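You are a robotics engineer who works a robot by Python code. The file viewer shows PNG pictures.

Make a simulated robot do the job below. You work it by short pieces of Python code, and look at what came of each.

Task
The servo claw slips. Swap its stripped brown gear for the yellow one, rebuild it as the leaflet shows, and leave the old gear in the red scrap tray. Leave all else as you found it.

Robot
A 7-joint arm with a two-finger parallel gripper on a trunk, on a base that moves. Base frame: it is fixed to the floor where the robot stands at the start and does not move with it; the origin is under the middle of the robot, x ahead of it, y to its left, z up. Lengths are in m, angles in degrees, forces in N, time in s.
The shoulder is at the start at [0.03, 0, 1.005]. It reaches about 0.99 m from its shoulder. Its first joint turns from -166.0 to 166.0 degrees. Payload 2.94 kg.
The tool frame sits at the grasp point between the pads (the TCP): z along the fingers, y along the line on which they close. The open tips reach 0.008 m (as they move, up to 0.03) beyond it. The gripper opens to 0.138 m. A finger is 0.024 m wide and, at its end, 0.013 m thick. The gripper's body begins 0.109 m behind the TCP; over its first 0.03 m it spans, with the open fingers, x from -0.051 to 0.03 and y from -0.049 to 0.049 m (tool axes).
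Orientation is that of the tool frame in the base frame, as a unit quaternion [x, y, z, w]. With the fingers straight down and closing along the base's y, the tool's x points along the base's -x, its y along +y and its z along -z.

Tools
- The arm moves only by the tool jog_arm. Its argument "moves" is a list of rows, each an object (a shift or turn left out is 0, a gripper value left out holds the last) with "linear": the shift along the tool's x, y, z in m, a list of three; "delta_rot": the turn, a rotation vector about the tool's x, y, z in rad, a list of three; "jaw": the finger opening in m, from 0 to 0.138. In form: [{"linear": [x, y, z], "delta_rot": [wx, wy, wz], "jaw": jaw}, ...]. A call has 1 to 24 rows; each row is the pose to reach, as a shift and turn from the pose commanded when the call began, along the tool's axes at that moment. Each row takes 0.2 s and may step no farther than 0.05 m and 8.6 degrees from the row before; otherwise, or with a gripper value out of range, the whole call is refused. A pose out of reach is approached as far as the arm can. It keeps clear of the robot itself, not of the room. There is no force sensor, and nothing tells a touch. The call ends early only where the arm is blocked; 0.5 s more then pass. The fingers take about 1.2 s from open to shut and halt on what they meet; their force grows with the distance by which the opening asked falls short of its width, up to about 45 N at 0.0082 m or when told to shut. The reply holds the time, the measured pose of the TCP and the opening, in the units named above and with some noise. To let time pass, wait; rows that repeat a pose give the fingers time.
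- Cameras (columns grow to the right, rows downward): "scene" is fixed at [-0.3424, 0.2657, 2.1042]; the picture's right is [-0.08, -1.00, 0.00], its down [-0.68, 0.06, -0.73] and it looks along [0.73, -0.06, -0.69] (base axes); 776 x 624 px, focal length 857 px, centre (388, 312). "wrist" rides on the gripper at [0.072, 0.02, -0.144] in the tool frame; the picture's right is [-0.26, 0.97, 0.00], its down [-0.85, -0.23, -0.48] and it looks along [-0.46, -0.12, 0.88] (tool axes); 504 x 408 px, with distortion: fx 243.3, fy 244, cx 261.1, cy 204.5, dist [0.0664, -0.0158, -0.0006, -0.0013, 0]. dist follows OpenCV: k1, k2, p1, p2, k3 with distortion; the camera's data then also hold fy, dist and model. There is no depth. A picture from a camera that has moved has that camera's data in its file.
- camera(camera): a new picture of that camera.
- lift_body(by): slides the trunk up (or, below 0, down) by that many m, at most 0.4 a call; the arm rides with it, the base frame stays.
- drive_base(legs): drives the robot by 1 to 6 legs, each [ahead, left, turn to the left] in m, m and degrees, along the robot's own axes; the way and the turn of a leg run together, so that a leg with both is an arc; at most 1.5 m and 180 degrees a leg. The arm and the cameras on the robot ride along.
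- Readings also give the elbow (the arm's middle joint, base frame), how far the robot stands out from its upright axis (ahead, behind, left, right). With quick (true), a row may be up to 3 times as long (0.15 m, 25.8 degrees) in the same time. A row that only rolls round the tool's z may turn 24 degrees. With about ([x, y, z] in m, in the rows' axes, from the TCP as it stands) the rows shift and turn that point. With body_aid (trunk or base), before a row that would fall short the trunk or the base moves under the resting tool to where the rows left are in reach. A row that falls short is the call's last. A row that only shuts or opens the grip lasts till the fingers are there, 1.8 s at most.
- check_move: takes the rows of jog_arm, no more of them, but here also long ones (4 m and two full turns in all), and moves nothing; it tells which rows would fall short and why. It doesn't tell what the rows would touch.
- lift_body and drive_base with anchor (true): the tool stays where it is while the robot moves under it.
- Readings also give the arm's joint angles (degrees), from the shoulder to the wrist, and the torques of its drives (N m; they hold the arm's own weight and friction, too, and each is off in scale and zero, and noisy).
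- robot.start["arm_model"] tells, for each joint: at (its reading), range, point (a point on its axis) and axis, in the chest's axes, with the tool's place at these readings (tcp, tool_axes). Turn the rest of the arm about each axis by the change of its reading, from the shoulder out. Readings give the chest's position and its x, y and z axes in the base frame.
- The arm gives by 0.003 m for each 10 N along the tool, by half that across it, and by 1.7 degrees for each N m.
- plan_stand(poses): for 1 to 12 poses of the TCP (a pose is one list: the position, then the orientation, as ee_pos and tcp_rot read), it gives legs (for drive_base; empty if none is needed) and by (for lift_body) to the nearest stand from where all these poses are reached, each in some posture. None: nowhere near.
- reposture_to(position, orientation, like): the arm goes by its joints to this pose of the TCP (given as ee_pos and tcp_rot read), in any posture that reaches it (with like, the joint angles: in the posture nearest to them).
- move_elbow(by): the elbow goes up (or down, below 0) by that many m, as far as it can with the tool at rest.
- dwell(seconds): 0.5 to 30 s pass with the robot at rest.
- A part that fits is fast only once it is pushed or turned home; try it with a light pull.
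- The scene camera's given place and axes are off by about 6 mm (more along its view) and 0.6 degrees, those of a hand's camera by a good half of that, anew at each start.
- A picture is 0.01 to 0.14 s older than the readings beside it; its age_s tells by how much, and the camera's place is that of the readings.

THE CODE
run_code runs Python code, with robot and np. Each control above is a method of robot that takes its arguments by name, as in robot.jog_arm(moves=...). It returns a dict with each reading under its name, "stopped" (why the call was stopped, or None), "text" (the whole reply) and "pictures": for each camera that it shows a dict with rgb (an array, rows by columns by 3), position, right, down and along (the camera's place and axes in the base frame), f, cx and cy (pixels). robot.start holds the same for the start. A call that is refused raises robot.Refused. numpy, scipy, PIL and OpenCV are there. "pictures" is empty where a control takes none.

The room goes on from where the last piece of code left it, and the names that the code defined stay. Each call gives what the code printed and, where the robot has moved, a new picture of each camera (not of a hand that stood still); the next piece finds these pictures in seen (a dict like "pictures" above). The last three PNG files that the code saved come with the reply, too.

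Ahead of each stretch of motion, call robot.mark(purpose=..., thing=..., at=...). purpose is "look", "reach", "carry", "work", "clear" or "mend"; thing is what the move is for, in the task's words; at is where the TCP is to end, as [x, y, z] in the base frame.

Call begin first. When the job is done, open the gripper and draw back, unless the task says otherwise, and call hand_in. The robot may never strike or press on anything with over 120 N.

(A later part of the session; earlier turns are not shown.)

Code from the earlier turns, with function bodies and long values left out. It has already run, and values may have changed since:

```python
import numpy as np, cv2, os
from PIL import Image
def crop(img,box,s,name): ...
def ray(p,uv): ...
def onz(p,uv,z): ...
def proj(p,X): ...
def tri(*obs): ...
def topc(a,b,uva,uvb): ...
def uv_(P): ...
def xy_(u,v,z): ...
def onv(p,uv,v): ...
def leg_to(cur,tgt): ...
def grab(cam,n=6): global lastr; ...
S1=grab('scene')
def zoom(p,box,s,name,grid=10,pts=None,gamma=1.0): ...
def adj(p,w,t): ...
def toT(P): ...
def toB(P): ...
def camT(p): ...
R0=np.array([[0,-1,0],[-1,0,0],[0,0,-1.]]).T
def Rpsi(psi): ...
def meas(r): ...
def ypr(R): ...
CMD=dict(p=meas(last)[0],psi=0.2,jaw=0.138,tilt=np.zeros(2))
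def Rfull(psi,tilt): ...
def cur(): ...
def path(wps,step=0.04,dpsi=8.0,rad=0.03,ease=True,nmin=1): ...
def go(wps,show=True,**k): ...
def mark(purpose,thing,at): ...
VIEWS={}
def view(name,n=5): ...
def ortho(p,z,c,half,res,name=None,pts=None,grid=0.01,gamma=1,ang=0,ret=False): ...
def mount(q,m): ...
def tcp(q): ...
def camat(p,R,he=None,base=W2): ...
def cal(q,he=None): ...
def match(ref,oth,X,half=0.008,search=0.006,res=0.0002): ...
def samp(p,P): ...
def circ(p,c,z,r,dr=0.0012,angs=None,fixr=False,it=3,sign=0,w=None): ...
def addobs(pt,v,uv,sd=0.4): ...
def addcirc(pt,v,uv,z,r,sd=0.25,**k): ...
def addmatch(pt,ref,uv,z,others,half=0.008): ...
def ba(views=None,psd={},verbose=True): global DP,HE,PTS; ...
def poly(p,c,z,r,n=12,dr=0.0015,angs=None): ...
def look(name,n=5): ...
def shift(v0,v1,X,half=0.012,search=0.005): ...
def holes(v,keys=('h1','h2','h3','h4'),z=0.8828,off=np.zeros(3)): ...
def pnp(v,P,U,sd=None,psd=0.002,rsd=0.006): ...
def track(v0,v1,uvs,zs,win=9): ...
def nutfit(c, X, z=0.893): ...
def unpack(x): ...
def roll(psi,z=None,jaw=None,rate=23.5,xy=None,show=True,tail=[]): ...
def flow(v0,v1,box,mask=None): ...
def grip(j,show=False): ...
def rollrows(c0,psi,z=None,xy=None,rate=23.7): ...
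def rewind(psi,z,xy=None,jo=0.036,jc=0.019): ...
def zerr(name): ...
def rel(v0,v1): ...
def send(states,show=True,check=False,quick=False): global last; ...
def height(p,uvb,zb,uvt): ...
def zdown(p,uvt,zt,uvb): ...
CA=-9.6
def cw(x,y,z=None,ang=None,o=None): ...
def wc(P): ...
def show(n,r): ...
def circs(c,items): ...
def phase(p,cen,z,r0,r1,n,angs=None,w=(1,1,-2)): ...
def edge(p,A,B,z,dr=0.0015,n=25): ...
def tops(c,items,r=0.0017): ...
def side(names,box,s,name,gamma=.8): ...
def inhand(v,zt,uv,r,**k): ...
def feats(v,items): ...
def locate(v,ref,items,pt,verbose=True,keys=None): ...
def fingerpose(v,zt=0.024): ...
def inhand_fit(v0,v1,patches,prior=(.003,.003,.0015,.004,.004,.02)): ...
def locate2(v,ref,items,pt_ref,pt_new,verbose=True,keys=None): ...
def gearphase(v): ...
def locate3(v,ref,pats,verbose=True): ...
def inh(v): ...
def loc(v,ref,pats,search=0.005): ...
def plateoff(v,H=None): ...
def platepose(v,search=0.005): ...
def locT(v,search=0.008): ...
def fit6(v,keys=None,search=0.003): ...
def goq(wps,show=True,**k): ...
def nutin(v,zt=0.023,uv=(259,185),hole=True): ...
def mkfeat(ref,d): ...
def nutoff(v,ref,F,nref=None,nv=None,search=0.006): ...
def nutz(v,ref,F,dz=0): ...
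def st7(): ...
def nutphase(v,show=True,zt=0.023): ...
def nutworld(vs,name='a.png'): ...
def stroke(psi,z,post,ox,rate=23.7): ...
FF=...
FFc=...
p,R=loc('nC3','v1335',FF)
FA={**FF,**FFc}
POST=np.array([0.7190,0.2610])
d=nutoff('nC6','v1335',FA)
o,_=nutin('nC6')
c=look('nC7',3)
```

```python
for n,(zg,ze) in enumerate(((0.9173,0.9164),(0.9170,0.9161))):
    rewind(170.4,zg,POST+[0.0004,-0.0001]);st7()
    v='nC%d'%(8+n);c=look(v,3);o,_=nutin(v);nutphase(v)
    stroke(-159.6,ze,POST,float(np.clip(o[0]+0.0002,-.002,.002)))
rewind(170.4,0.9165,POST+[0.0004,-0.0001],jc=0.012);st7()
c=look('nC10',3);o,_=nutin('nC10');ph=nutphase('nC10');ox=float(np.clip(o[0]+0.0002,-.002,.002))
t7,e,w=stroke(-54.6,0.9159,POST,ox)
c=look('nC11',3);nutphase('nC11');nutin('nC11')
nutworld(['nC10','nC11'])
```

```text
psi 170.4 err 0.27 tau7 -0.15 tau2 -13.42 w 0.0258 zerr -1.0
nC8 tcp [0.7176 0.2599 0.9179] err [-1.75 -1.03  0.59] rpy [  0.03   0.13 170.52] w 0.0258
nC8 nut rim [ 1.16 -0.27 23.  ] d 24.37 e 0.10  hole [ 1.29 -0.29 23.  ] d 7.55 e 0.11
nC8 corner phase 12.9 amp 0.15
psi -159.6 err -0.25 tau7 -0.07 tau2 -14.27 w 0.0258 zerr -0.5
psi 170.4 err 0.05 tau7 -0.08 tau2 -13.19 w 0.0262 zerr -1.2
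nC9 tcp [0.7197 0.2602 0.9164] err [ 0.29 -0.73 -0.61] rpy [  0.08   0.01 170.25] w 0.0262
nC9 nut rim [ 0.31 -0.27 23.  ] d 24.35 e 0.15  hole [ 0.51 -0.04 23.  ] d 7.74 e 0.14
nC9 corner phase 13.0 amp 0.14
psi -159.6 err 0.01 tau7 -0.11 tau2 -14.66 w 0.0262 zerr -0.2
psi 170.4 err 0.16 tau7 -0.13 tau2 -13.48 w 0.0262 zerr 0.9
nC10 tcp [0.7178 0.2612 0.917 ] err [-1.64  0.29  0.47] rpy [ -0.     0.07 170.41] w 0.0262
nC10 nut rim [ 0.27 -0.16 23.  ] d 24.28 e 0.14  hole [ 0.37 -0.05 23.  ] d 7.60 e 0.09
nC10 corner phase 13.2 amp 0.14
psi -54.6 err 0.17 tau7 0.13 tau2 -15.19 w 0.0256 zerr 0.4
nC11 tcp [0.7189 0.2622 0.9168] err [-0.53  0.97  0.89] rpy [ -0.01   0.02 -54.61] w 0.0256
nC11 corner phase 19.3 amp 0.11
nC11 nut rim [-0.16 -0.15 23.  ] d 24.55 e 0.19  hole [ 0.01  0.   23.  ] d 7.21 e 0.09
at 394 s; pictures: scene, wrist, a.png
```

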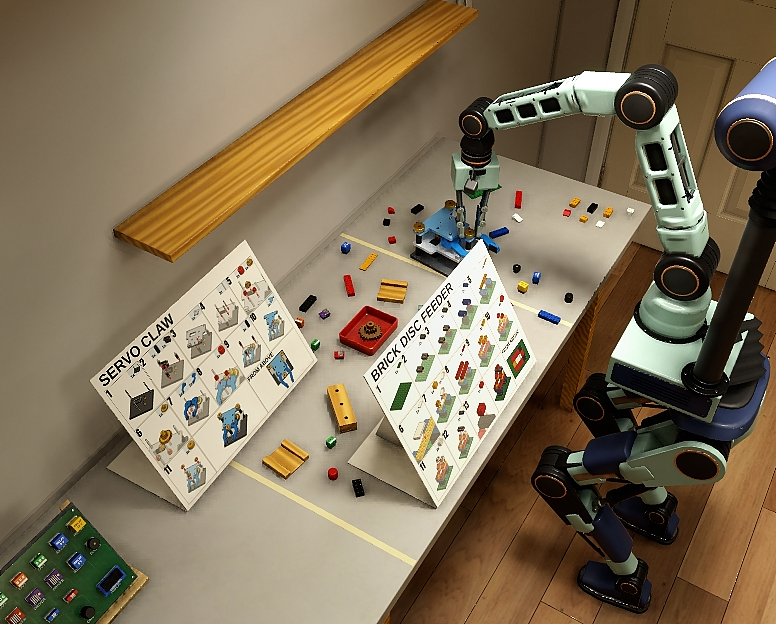

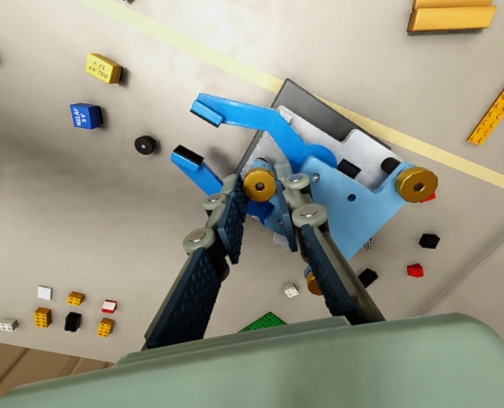

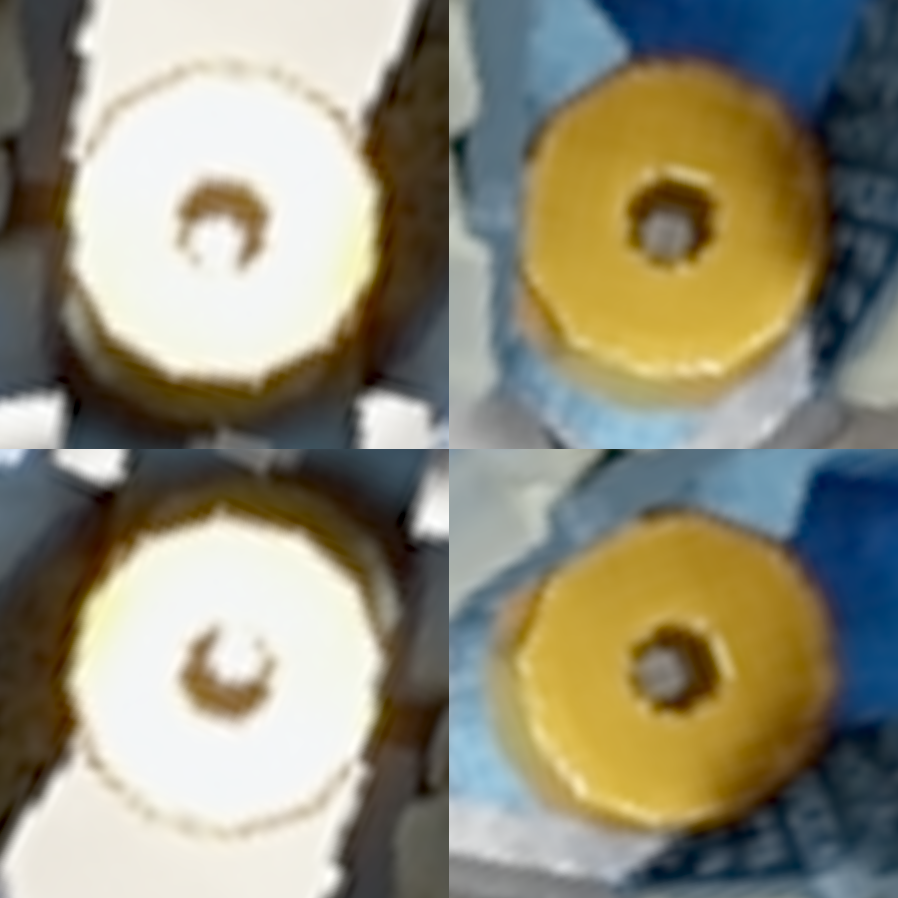

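```python
vs=['nC11'];ph=19.3
for i in range(4):
    t7,e,w=stroke(CMD['psi']-20,0.9159,POST,0.0,rate=10);v='nC12_%d'%i;c=look(v,3);p2=nutphase(v);vs.append(v);o,_=nutin(v)
    lag=(p2-ph+5)%30-5;ph=p2
    if t7>0.5 or lag>6 or abs(o[0])>0.002: break
nutworld(vs[-4:])
```

```text
psi -74.6 err 0.71 tau7 0.17 tau2 -15.02 w 0.0256 zerr 0.4
nC12_0 tcp [0.7186 0.2619 0.9164] err [-0.38  0.86  0.54] rpy [  0.02  -0.04 -74.2 ] w 0.0256
nC12_0 corner phase 16.7 amp 0.06
nC12_0 nut rim [-0.49 -0.43 23.  ] d 24.97 e 0.19  hole [ 0.   -0.04 23.  ] d 7.33 e 0.10
psi -94.6 err 0.72 tau7 0.29 tau2 -14.54 w 0.0256 zerr 0.4
nC12_1 tcp [0.7189 0.2611 0.9165] err [-0.06  0.08  0.61] rpy [  0.01   0.02 -94.18] w 0.0256
nC12_1 corner phase 24.4 amp 0.10
nC12_1 nut rim [-0.73 -0.07 23.  ] d 25.20 e 0.18  hole [-0.55 -0.24 23.  ] d 6.72 e 0.10
at 396 s; pictures: scene, wrist, a.png
```

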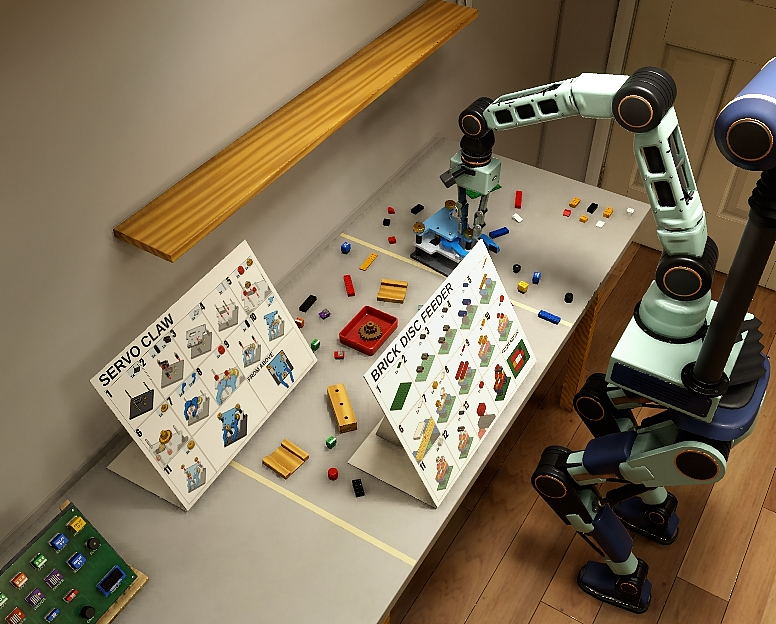

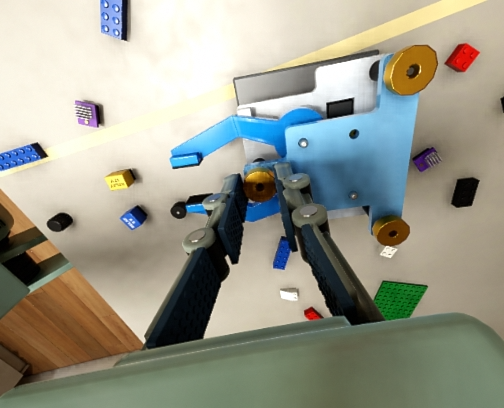

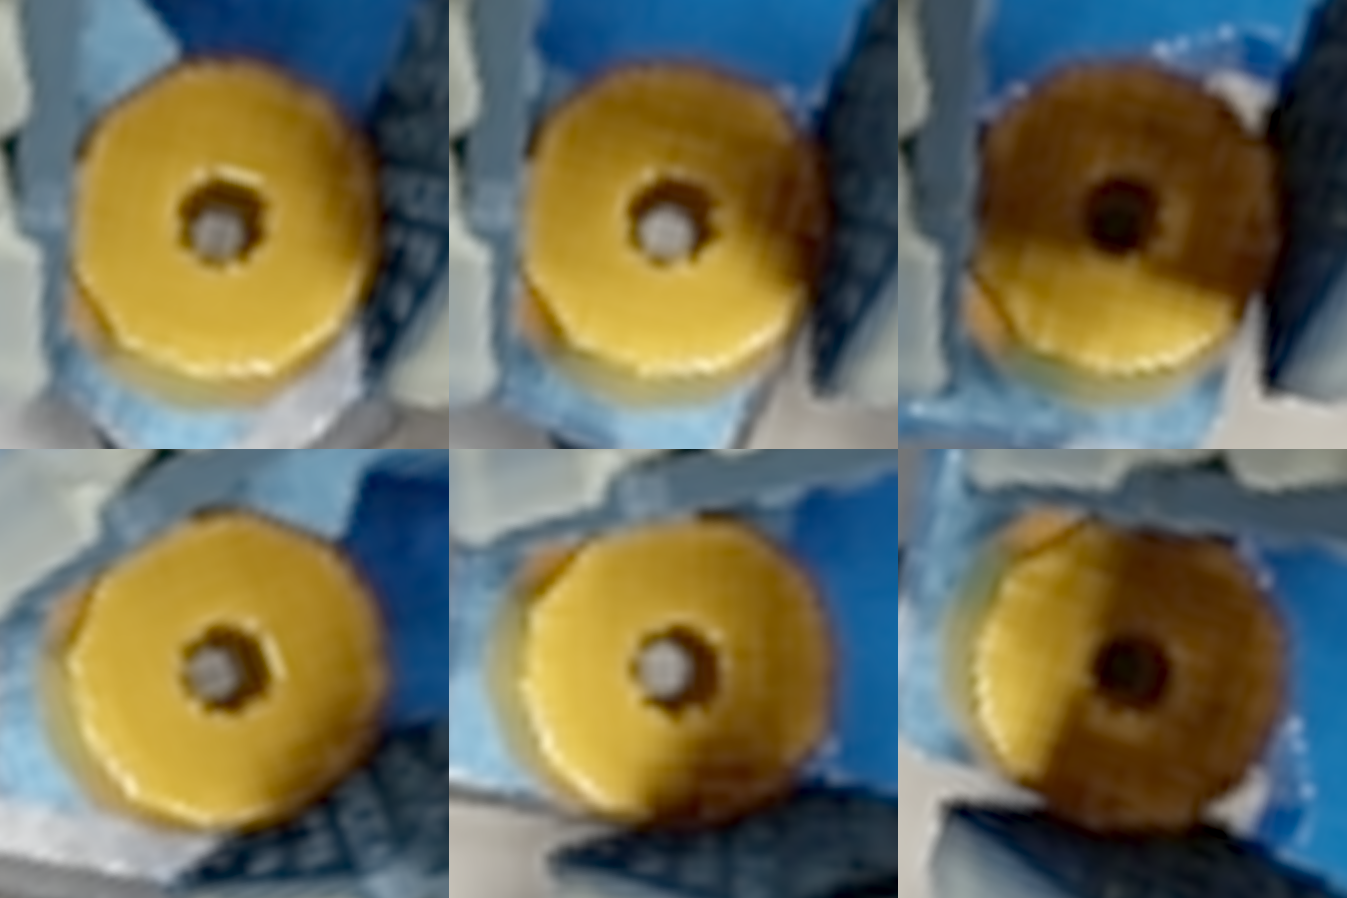

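```python
t7,e,w=stroke(CMD['psi']-20,0.9159,POST,-0.0004,rate=10);c=look('nC13',3);nutphase('nC13');nutin('nC13')
nutworld(['nC12_0','nC12_1','nC13'])
```

```text
psi -114.6 err 0.85 tau7 0.35 tau2 -14.19 w 0.0256 zerr 0.3
nC13 tcp [0.7185 0.2613 0.9158] err [-0.18  0.17 -0.06] rpy [  -0.12    0.   -113.97] w 0.0256
nC13 corner phase 21.7 amp 0.14
nC13 nut rim [-0.9  -0.31 23.  ] d 25.26 e 0.27  hole [-0.69 -0.22 23.  ] d 6.83 e 0.15
at 397 s; pictures: scene, wrist, a.png
```

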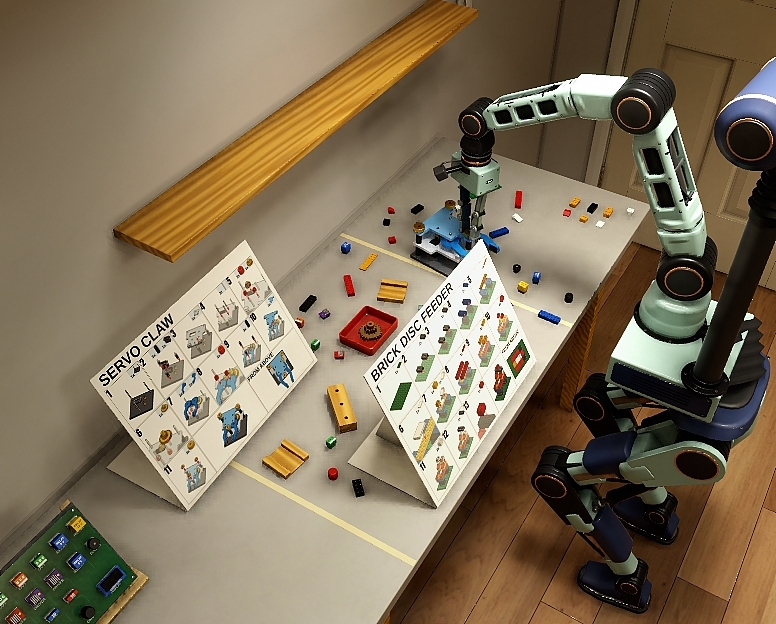

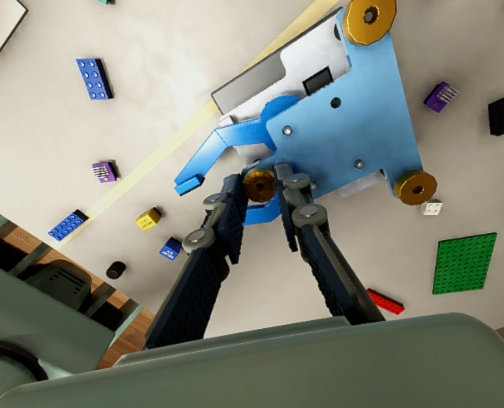

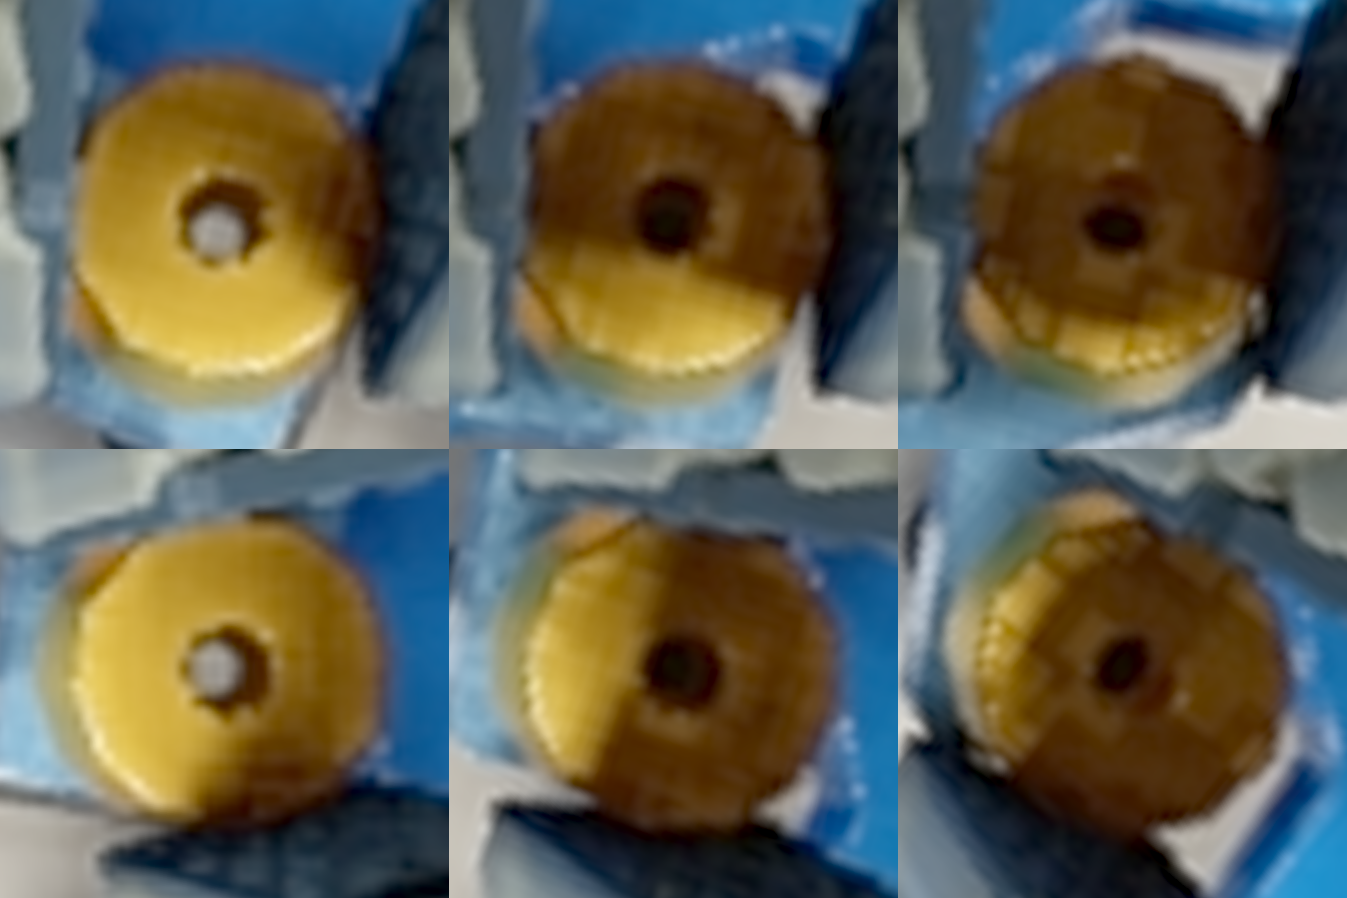

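```python
for v in ('nC3','nC7','nC11','nC12_0','nC12_1','nC13'):
    c=cal(v);o=[]
    for k in ('n1','n2'):
        m=proj(c,PTS[k])
        if not(20<m[0]<484 and 20<m[1]<300): o.append('--');continue
        Y,r,e,ok=circ(c,PTS[k],0.893,0.0036,dr=0.0015,sign=1);o.append('%s %s d%.1f'%(k,((Y-PTS[k])[:2]*1000).round(1),r*2000))
    print(v,o)
s=grab('scene',8)
ims=[cv2.resize(q.get('rgbf',q['rgb']).astype(np.float32)[195:280,400:505],None,fx=8,fy=8,interpolation=cv2.INTER_CUBIC) for q in (S1,s)]
Image.fromarray((255*(np.clip(np.hstack(ims),0,255)/255)**.7).astype(np.uint8)).save('b.png')
```

```text
nC3 ['n1 [-0.3 -1.1] d7.5', '--']
nC7 ['--', 'n2 [1.3 0.1] d7.5']
nC11 ['n1 [-1.  -0.4] d7.1', 'n2 [ 0.3 -0.3] d7.7']
nC12_0 ['n1 [1.  1.6] d7.2', 'n2 [1.6 0.8] d6.2']
nC12_1 ['n1 [1.7 0.8] d7.3', 'n2 [ 0.9 -0.4] d9.1']
nC13 ['--', 'n2 [ 1.2 -0.3] d6.7']
at 397 s; pictures: b.png
```

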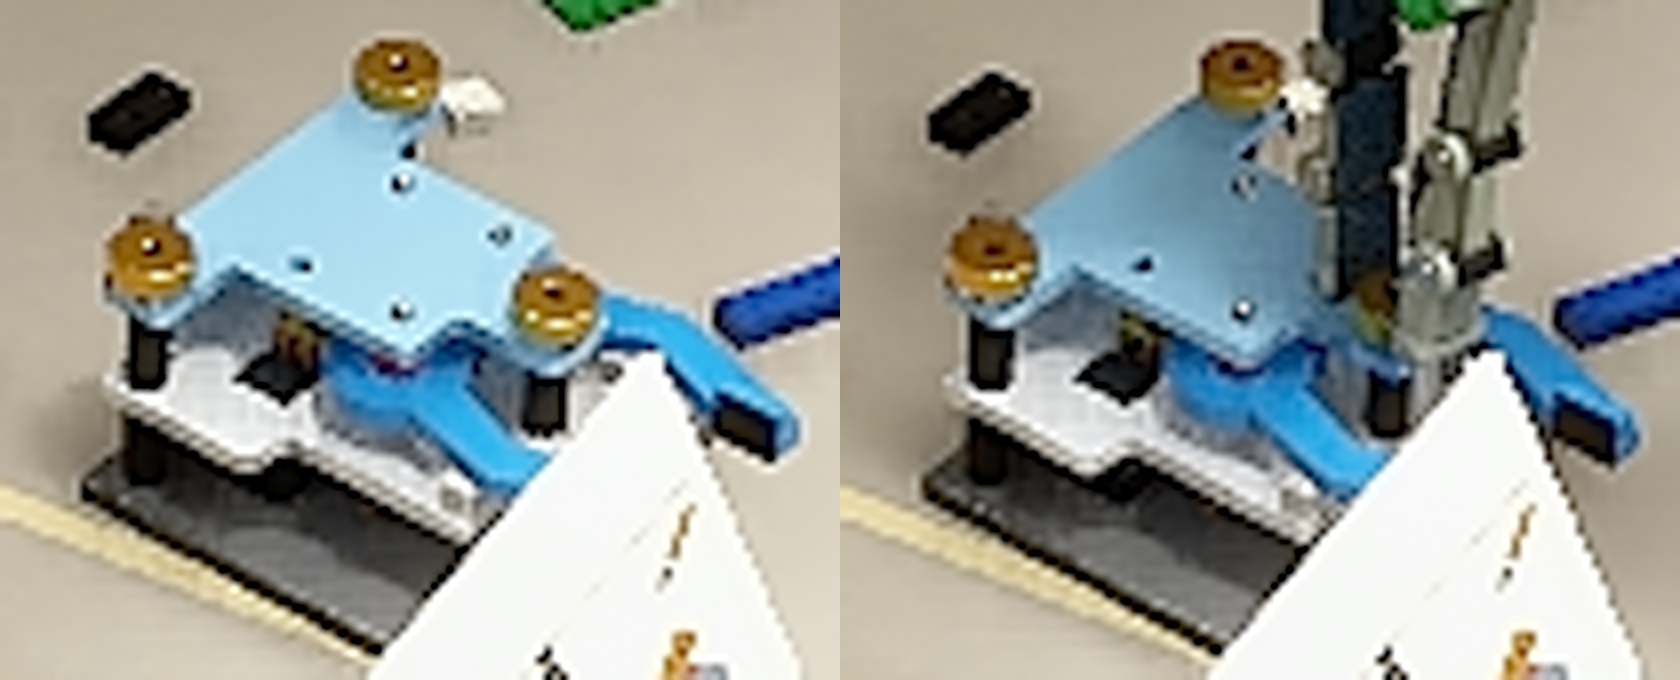

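```python
mark('clear','brass thumb nut',[0.719,0.261,0.936])
send([[0.7190,0.2612,0.9162,-114,0.012],[0.7190,0.2612,0.9162,-114,0.038]],show=False)
c=look('nC14',3);nutphase('nC14')
mark('reach','brass thumb nut',[0.6786,0.3692,0.9162])
st=path([[0.7190,0.2612,0.938,-110,0.038],[0.6786,0.3690,0.938,-25,0.038],[0.6786,0.3690,0.9165,-21,0.038]],step=0.02,dpsi=14,rad=0.008)
print(np.array(st).round(3))
send(st,quick=True)
c=look('nD0',3);o,_=nutin('nD0');nutphase('nD0')
nutworld(['nA17','nD0'])
```

```text
nC14 tcp [0.7193 0.2606 0.9174] err [ 0.3  -0.61  1.17] rpy [   0.05   -0.02 -114.24] w 0.0385
nC14 corner phase 22.1 amp 0.16
[[   0.719    0.261    0.926 -112.182    0.038]
 [   0.715    0.271    0.938 -102.285    0.038]
 [   0.709    0.289    0.938  -88.413    0.038]
 [   0.702    0.306    0.938  -74.54     0.038]
 [   0.696    0.324    0.938  -60.667    0.038]
 [   0.689    0.341    0.938  -46.794    0.038]
 [   0.682    0.359    0.938  -32.922    0.038]
 [   0.679    0.369    0.926  -22.844    0.038]
 [   0.679    0.369    0.916  -21.       0.038]]
t 399.7 cmd [  0.6786   0.369    0.9165 -21.    ] err mm [-1.2 -1.6 -0.7] rpy [ -0.11   0.03 -21.  ] w 0.0385 stop None 
  q [0.5, 36.6, 6.5, 73.1, -3.9, 70.5, 27.4] tau [0.9, -18.75, 0.41, -7.68, 0.04, 0.05, -0.11]
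nD0 tcp [0.6767 0.3688 0.9183] err [-1.9  -0.15  1.77] rpy [ -0.05   0.18 -21.27] w 0.0385
nD0 nut rim [-1.89 -0.8  23.  ] d 24.77 e 0.30  hole [-0.94 -0.81 23.  ] d 7.16 e 0.09
nD0 corner phase 17.0 amp 0.10
at 400 s; pictures: scene, wrist, a.png
```

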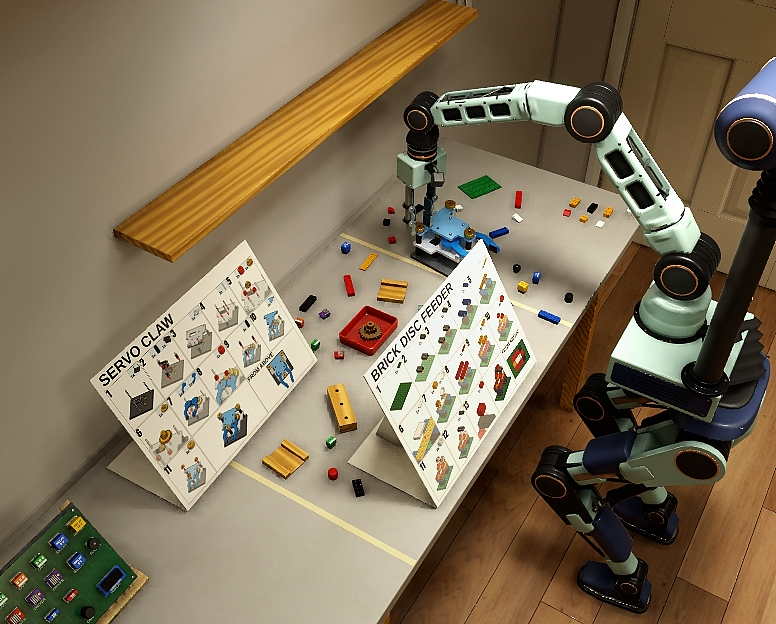

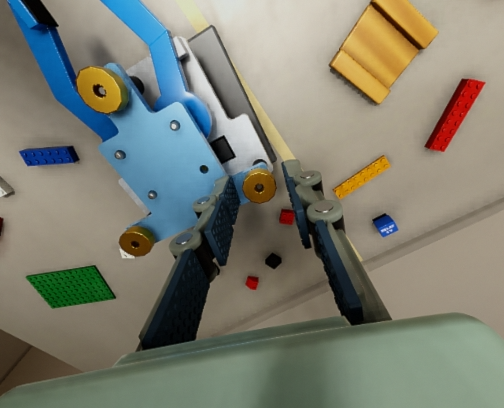

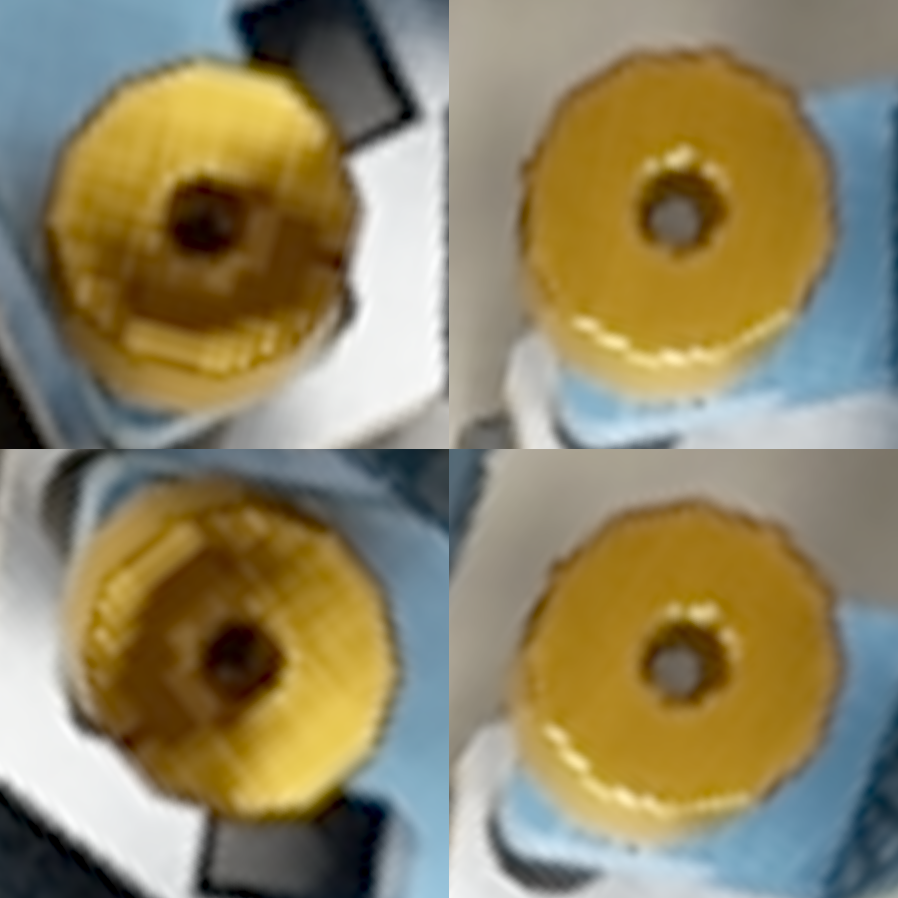

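```python
mark('work','brass thumb nut',[0.6788,0.3694,0.9158])
send([[0.6792,0.3695,0.9158,-21,0.036],[0.6792,0.3695,0.9158,-21,0.012]],show=False);st7()
c=look('nD1',3);o,h=nutin('nD1');ph=nutphase('nD1')
POST=np.array([0.6788,0.3694]);ox=float(np.clip(h[0],-.0015,.0015))
vs=['nD1']
for i,a in enumerate((40,25,20,20)):
    t7,e,w=stroke(CMD['psi']-a,0.9157,POST,ox,rate=10);v='nD2_%d'%i;c=look(v,3);p2=nutphase(v);vs.append(v);o2,h2=nutin(v)
    if t7>0.28 or abs(h2[0]-h[0])>0.0018: break
nutworld(vs[-4:])
```

```text
psi -21.0 err 0.03 tau7 -0.06 tau2 -19.23 w 0.0259 zerr 1.1
nD1 tcp [0.6791 0.3684 0.9165] err [-0.1  -1.14  0.74] rpy [ -0.12   0.05 -21.3 ] w 0.0259
nD1 nut rim [-1.65 -0.08 23.  ] d 24.77 e 0.22  hole [-0.86 -0.09 23.  ] d 7.24 e 0.11
nD1 corner phase 14.1 amp 0.09
psi -61.0 err 0.83 tau7 0.28 tau2 -19.01 w 0.0256 zerr -0.2
nD2_0 tcp [0.6757 0.3693 0.9166] err [-2.35  0.34  0.87] rpy [ -0.14   0.17 -60.29] w 0.0256
nD2_0 corner phase 3.6 amp 0.06
nD2_0 nut rim [ 0.34  0.3  23.  ] d 25.54 e 1.20  hole [-0.37  0.45 23.  ] d 6.87 e 0.24
psi -86.0 err 0.68 tau7 0.28 tau2 -17.65 w 0.026 zerr 0.3
nD2_1 tcp [0.6776 0.3696 0.9157] err [-0.35  0.25  0.  ] rpy [ -0.18   0.2  -85.52] w 0.026
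nD2_1 corner phase 25.0 amp 0.14
nD2_1 nut rim [ 1.02  0.63 23.  ] d 28.58 e 0.71  hole [-1.3  -0.22 23.  ] d 7.28 e 0.15
psi -106.0 err 0.92 tau7 0.37 tau2 -19.29 w 0.0257 zerr 0.2
nD2_2 tcp [0.6784 0.3696 0.9158] err [ 0.4  -0.08  0.1 ] rpy [  -0.15    0.03 -105.31] w 0.0257
nD2_2 corner phase 9.2 amp 0.04
nD2_2 nut rim [-1.25  0.27 23.  ] d 25.34 e 0.27  hole [-0.72 -0.14 23.  ] d 7.63 e 0.15
at 403 s; pictures: scene, wrist, a.png
```

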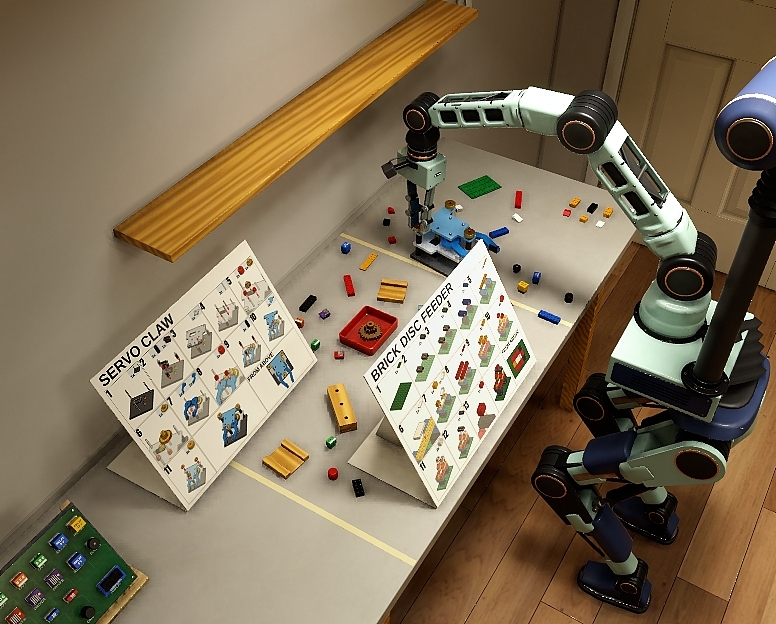

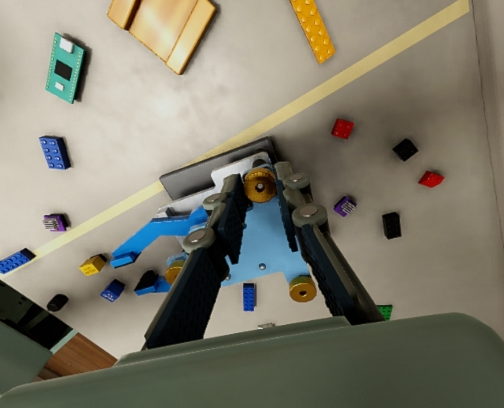

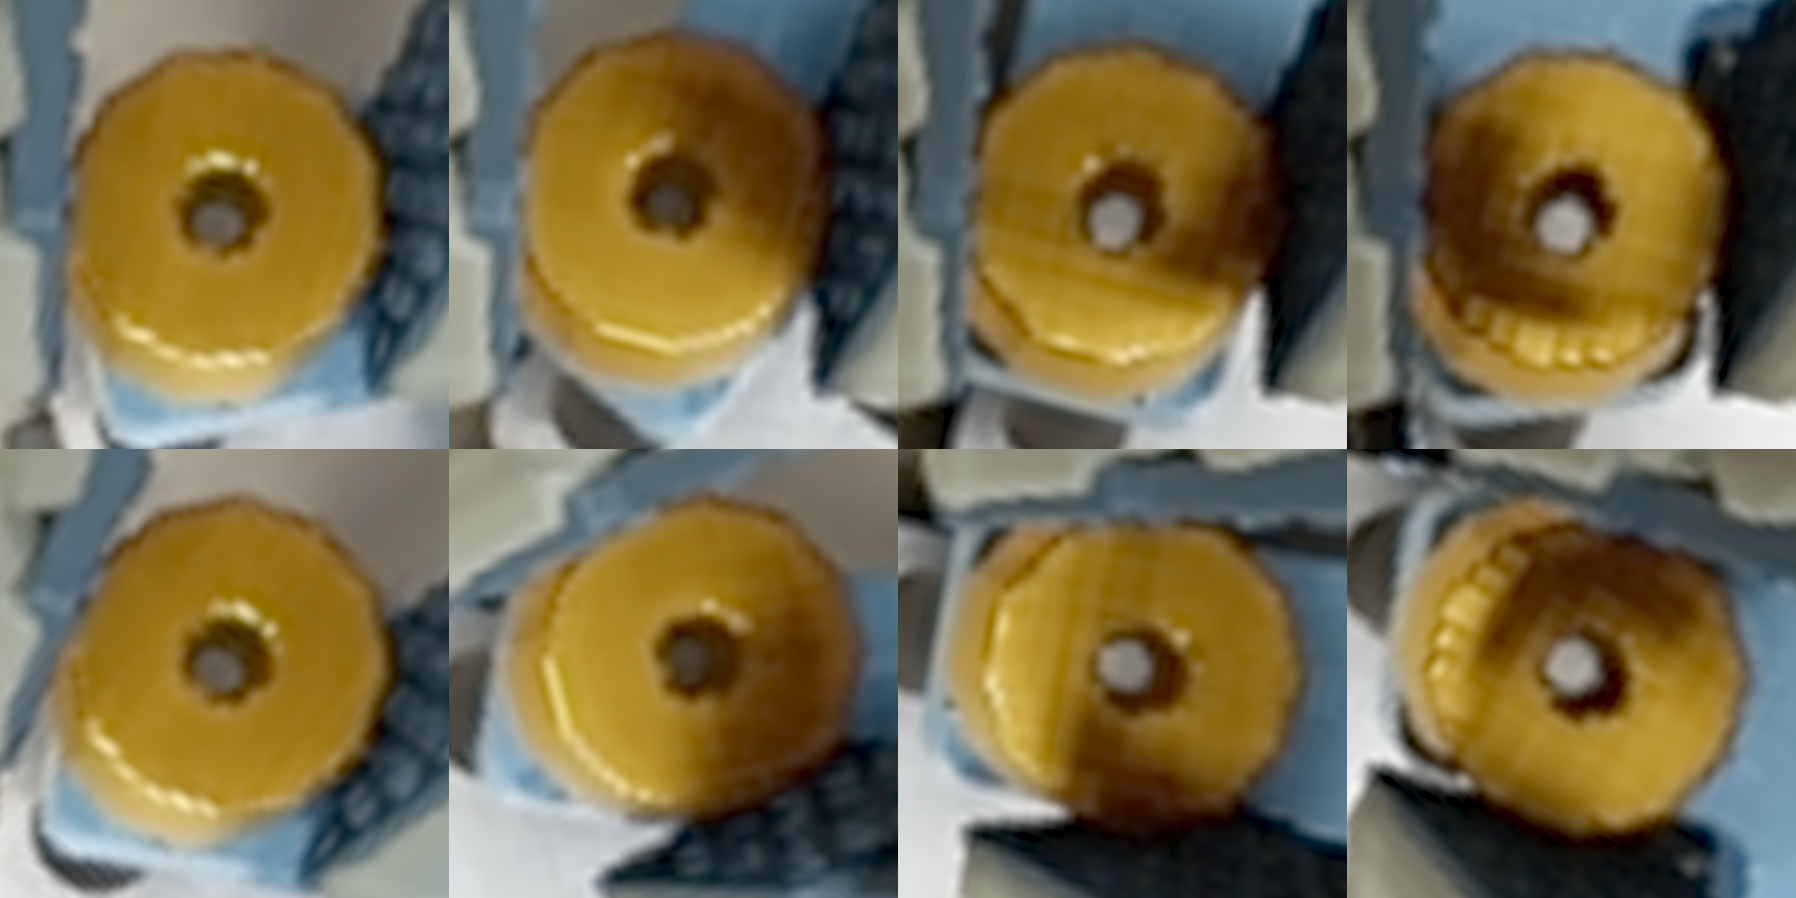

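```python
def depth(v):
    q=camat(np.zeros(3),R0,base=VIEWS[v]);zt=tcp(VIEWS[v])[0][2]-0.893
    X=onz(q,(259,186),-zt)
    Y,r,e,ok=circ(q,X,-zt,0.0036,dr=0.0015,sign=1,w=(1,1,-2))
    Y,r,e,ok=circ(q,Y,-zt,0.0036,dr=0.0007,sign=1,w=(1,1,-1.5))
    im=ortho(q,-zt,Y,0.006,0.00005,ret=True);b=im[...,2].astype(float)
    yy,xx=np.mgrid[:240,:240];m=np.hypot(xx-119.5,yy-119.5)<70
    b0=np.percentile(b[m],25);b1=np.percentile(b[m],97);w=np.clip((b-b0)/(b1-b0)-.35,0,.4)*m
    cx=((w*xx).sum()/w.sum()-119.5)*.05;cy=((w*yy).sum()/w.sum()-119.5)*.05
    print(v,'psi',round(VIEWS[v]['cmd'][3]),'post offset',round(cx,2),round(cy,2),'hole d',round(r*2000,1))
    im=(255*(im/255)**.6).astype(np.uint8).copy();cv2.drawMarker(im,(120,120),(255,0,255),cv2.MARKER_CROSS,8);cv2.putText(im,v,(3,15),0,.5,(0,0,0),1);return im
rows=[['d','e','f','g','i','r','nA13'],['nA15_0','nA15_1','nA15_2','nD1','nD2_0','nD2_1','nD2_2'],['nB10','nB12','nB13_0','nB13_1','nC11','nC12_0','nC10']]
Image.fromarray(np.vstack([np.hstack([depth(v) for v in r]) for r in rows])).save('a.png')
```

```text
d psi -144 post offset 1.18 0.86 hole d 6.4
e psi -54 post offset -0.38 0.93 hole d 7.0
f psi -54 post offset -0.44 0.93 hole d 7.0
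g psi 46 post offset 0.78 0.08 hole d 6.5
i psi 46 post offset 0.28 0.24 hole d 6.6
r psi -175 post offset -0.29 1.36 hole d 7.4
nA13 psi -175 post offset -0.42 1.4 hole d 7.5
nA15_0 psi 4 post offset -0.24 0.8 hole d 6.9
nA15_1 psi -41 post offset -0.34 1.01 hole d 6.9
nA15_2 psi -86 post offset -0.75 0.92 hole d 7.4
nD1 psi -21 post offset -0.3 0.96 hole d 6.9
nD2_0 psi -61 post offset -0.35 0.99 hole d 6.9
nD2_1 psi -86 post offset -0.53 1.11 hole d 7.2
nD2_2 psi -106 post offset -0.47 0.95 hole d 7.4
nB10 psi -160 post offset -0.64 0.94 hole d 7.6
nB12 psi 20 post offset -0.26 0.95 hole d 7.0
nB13_0 psi -25 post offset -0.21 0.84 hole d 7.0
nB13_1 psi -70 post offset -0.36 0.93 hole d 7.0
nC11 psi -55 post offset -0.33 0.95 hole d 7.0
nC12_0 psi -75 post offset -0.37 0.95 hole d 7.0
nC10 psi 170 post offset -0.51 1.49 hole d 7.3
at 403 s; pictures: a.png
```

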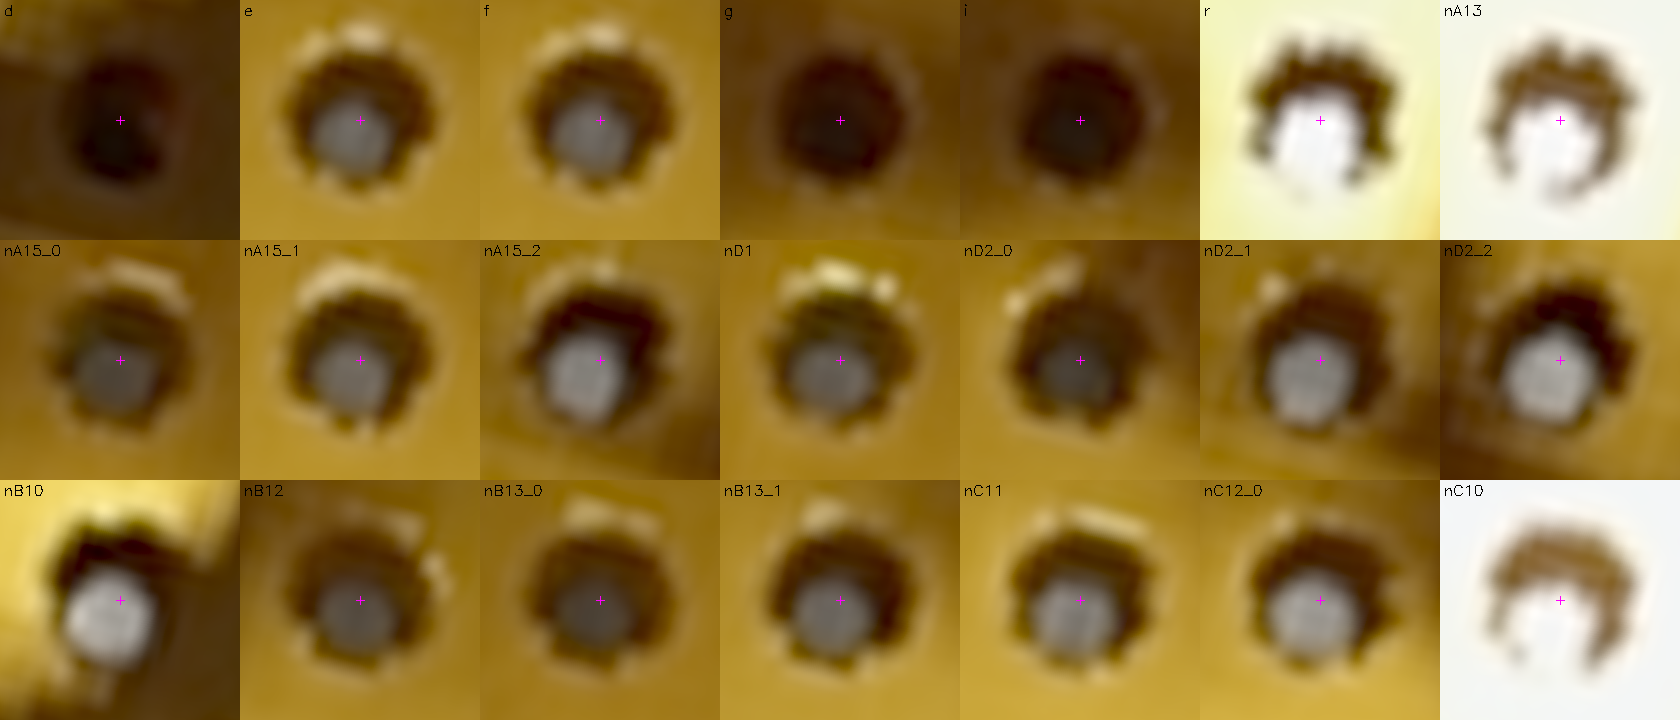

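```python
mark('clear','servo claw',[0.745,0.29,1.03])
send([[0.6784,0.3694,0.9162,-105.5,0.012],[0.6784,0.3694,0.9162,-105.5,0.042]],show=False)
st=path([[0.6784,0.3694,0.95,-103,0.042],[0.745,0.29,1.03,-9.6,0.138]],step=0.025,dpsi=12,rad=0.012)
print(np.array(st)[:4].round(3),len(st))
send(st,quick=True)
c=look('end',6)
ortho(c,0.8657,cw(0,-25,.8657),(0.11,0.13),0.00025,'a.png',ang=CA,gamma=.9)
s=grab('scene',8)
ims=[cv2.resize(q.get('rgbf',q['rgb']).astype(np.float32)[120:520,250:660],None,fx=2.3,fy=2.3,interpolation=cv2.INTER_CUBIC) for q in (S1,s)]
Image.fromarray((255*(np.clip(np.hstack(ims),0,255)/255)**.8).astype(np.uint8)).save('b.png')
```

```text
[[   0.678    0.369    0.929 -104.581    0.042]
 [   0.681    0.366    0.952  -99.028    0.046]
 [   0.69     0.356    0.964  -87.104    0.058]
 [   0.698    0.346    0.974  -75.18     0.071]] 10
t 406.5 cmd [ 0.745  0.29   1.03  -9.6  ] err mm [ 1.1 -0.  -1. ] rpy [-0.06  0.15 -9.18] w 0.1375 stop None 
  q [6.2, 19.6, 3.4, 81.2, -1.1, 79.2, 6.7] tau [-0.27, -15.0, -0.02, -7.7, -0.02, 0.09, -0.09]
end tcp [0.7458 0.2908 1.0297] err [ 0.78  0.76 -0.33] rpy [ 0.1   0.15 -9.29] w 0.1375
at 406 s; pictures: scene, wrist, a.png, b.png
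```

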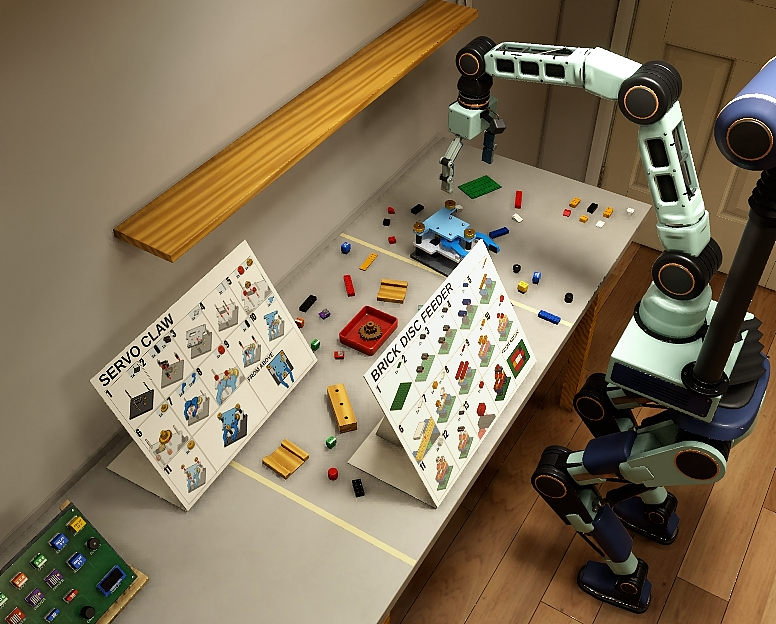

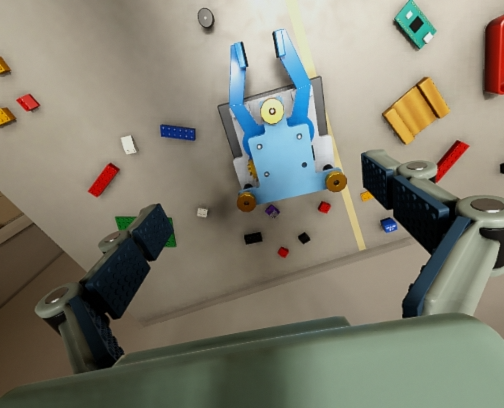

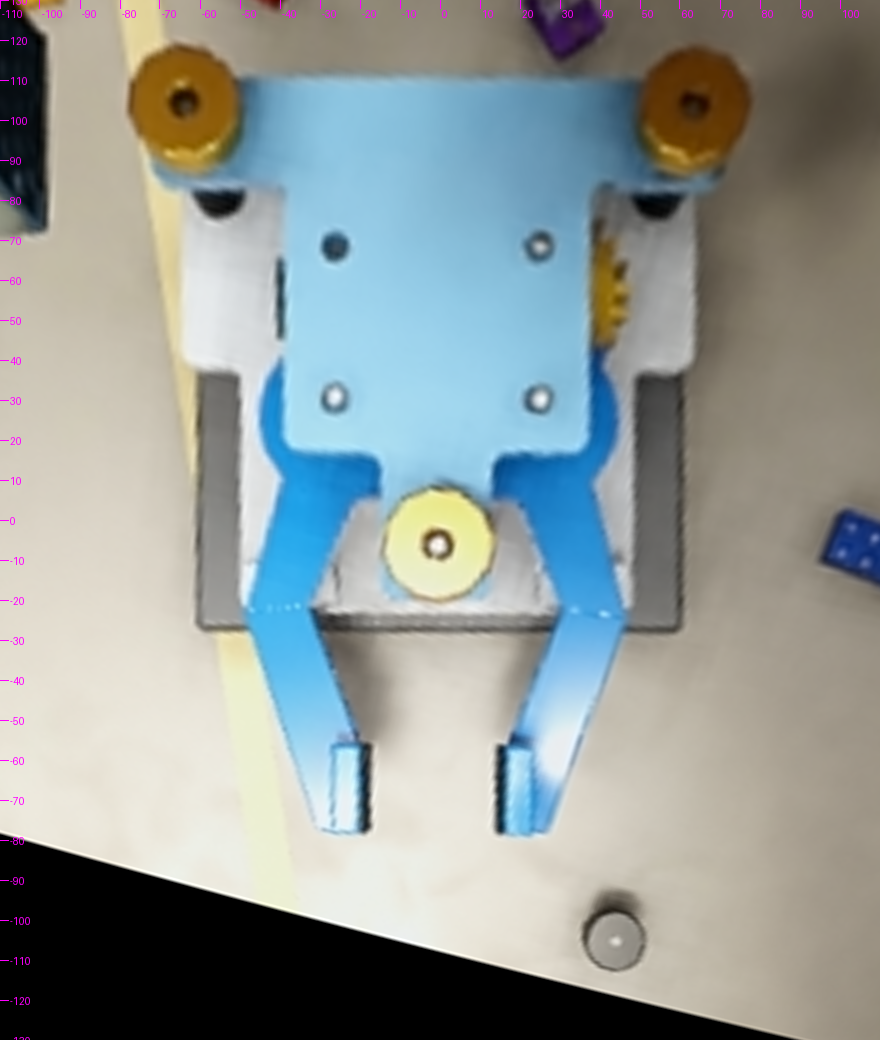

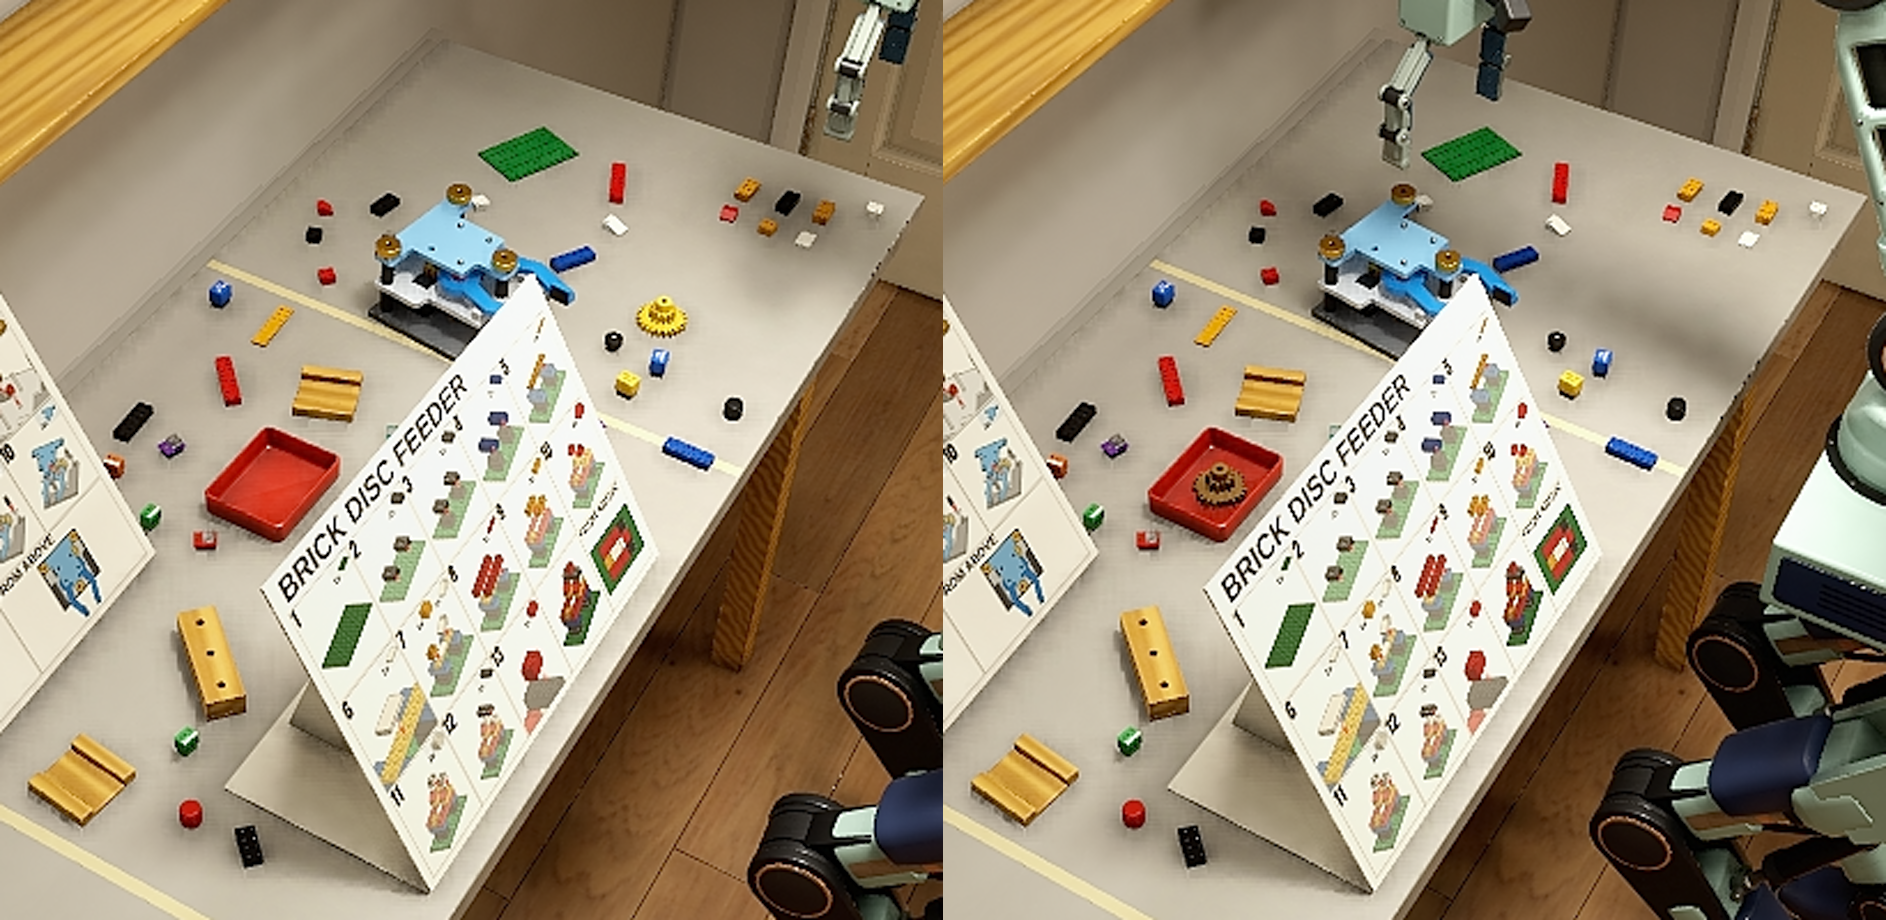

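Request:
hand_in()

```text
Handed in.
```

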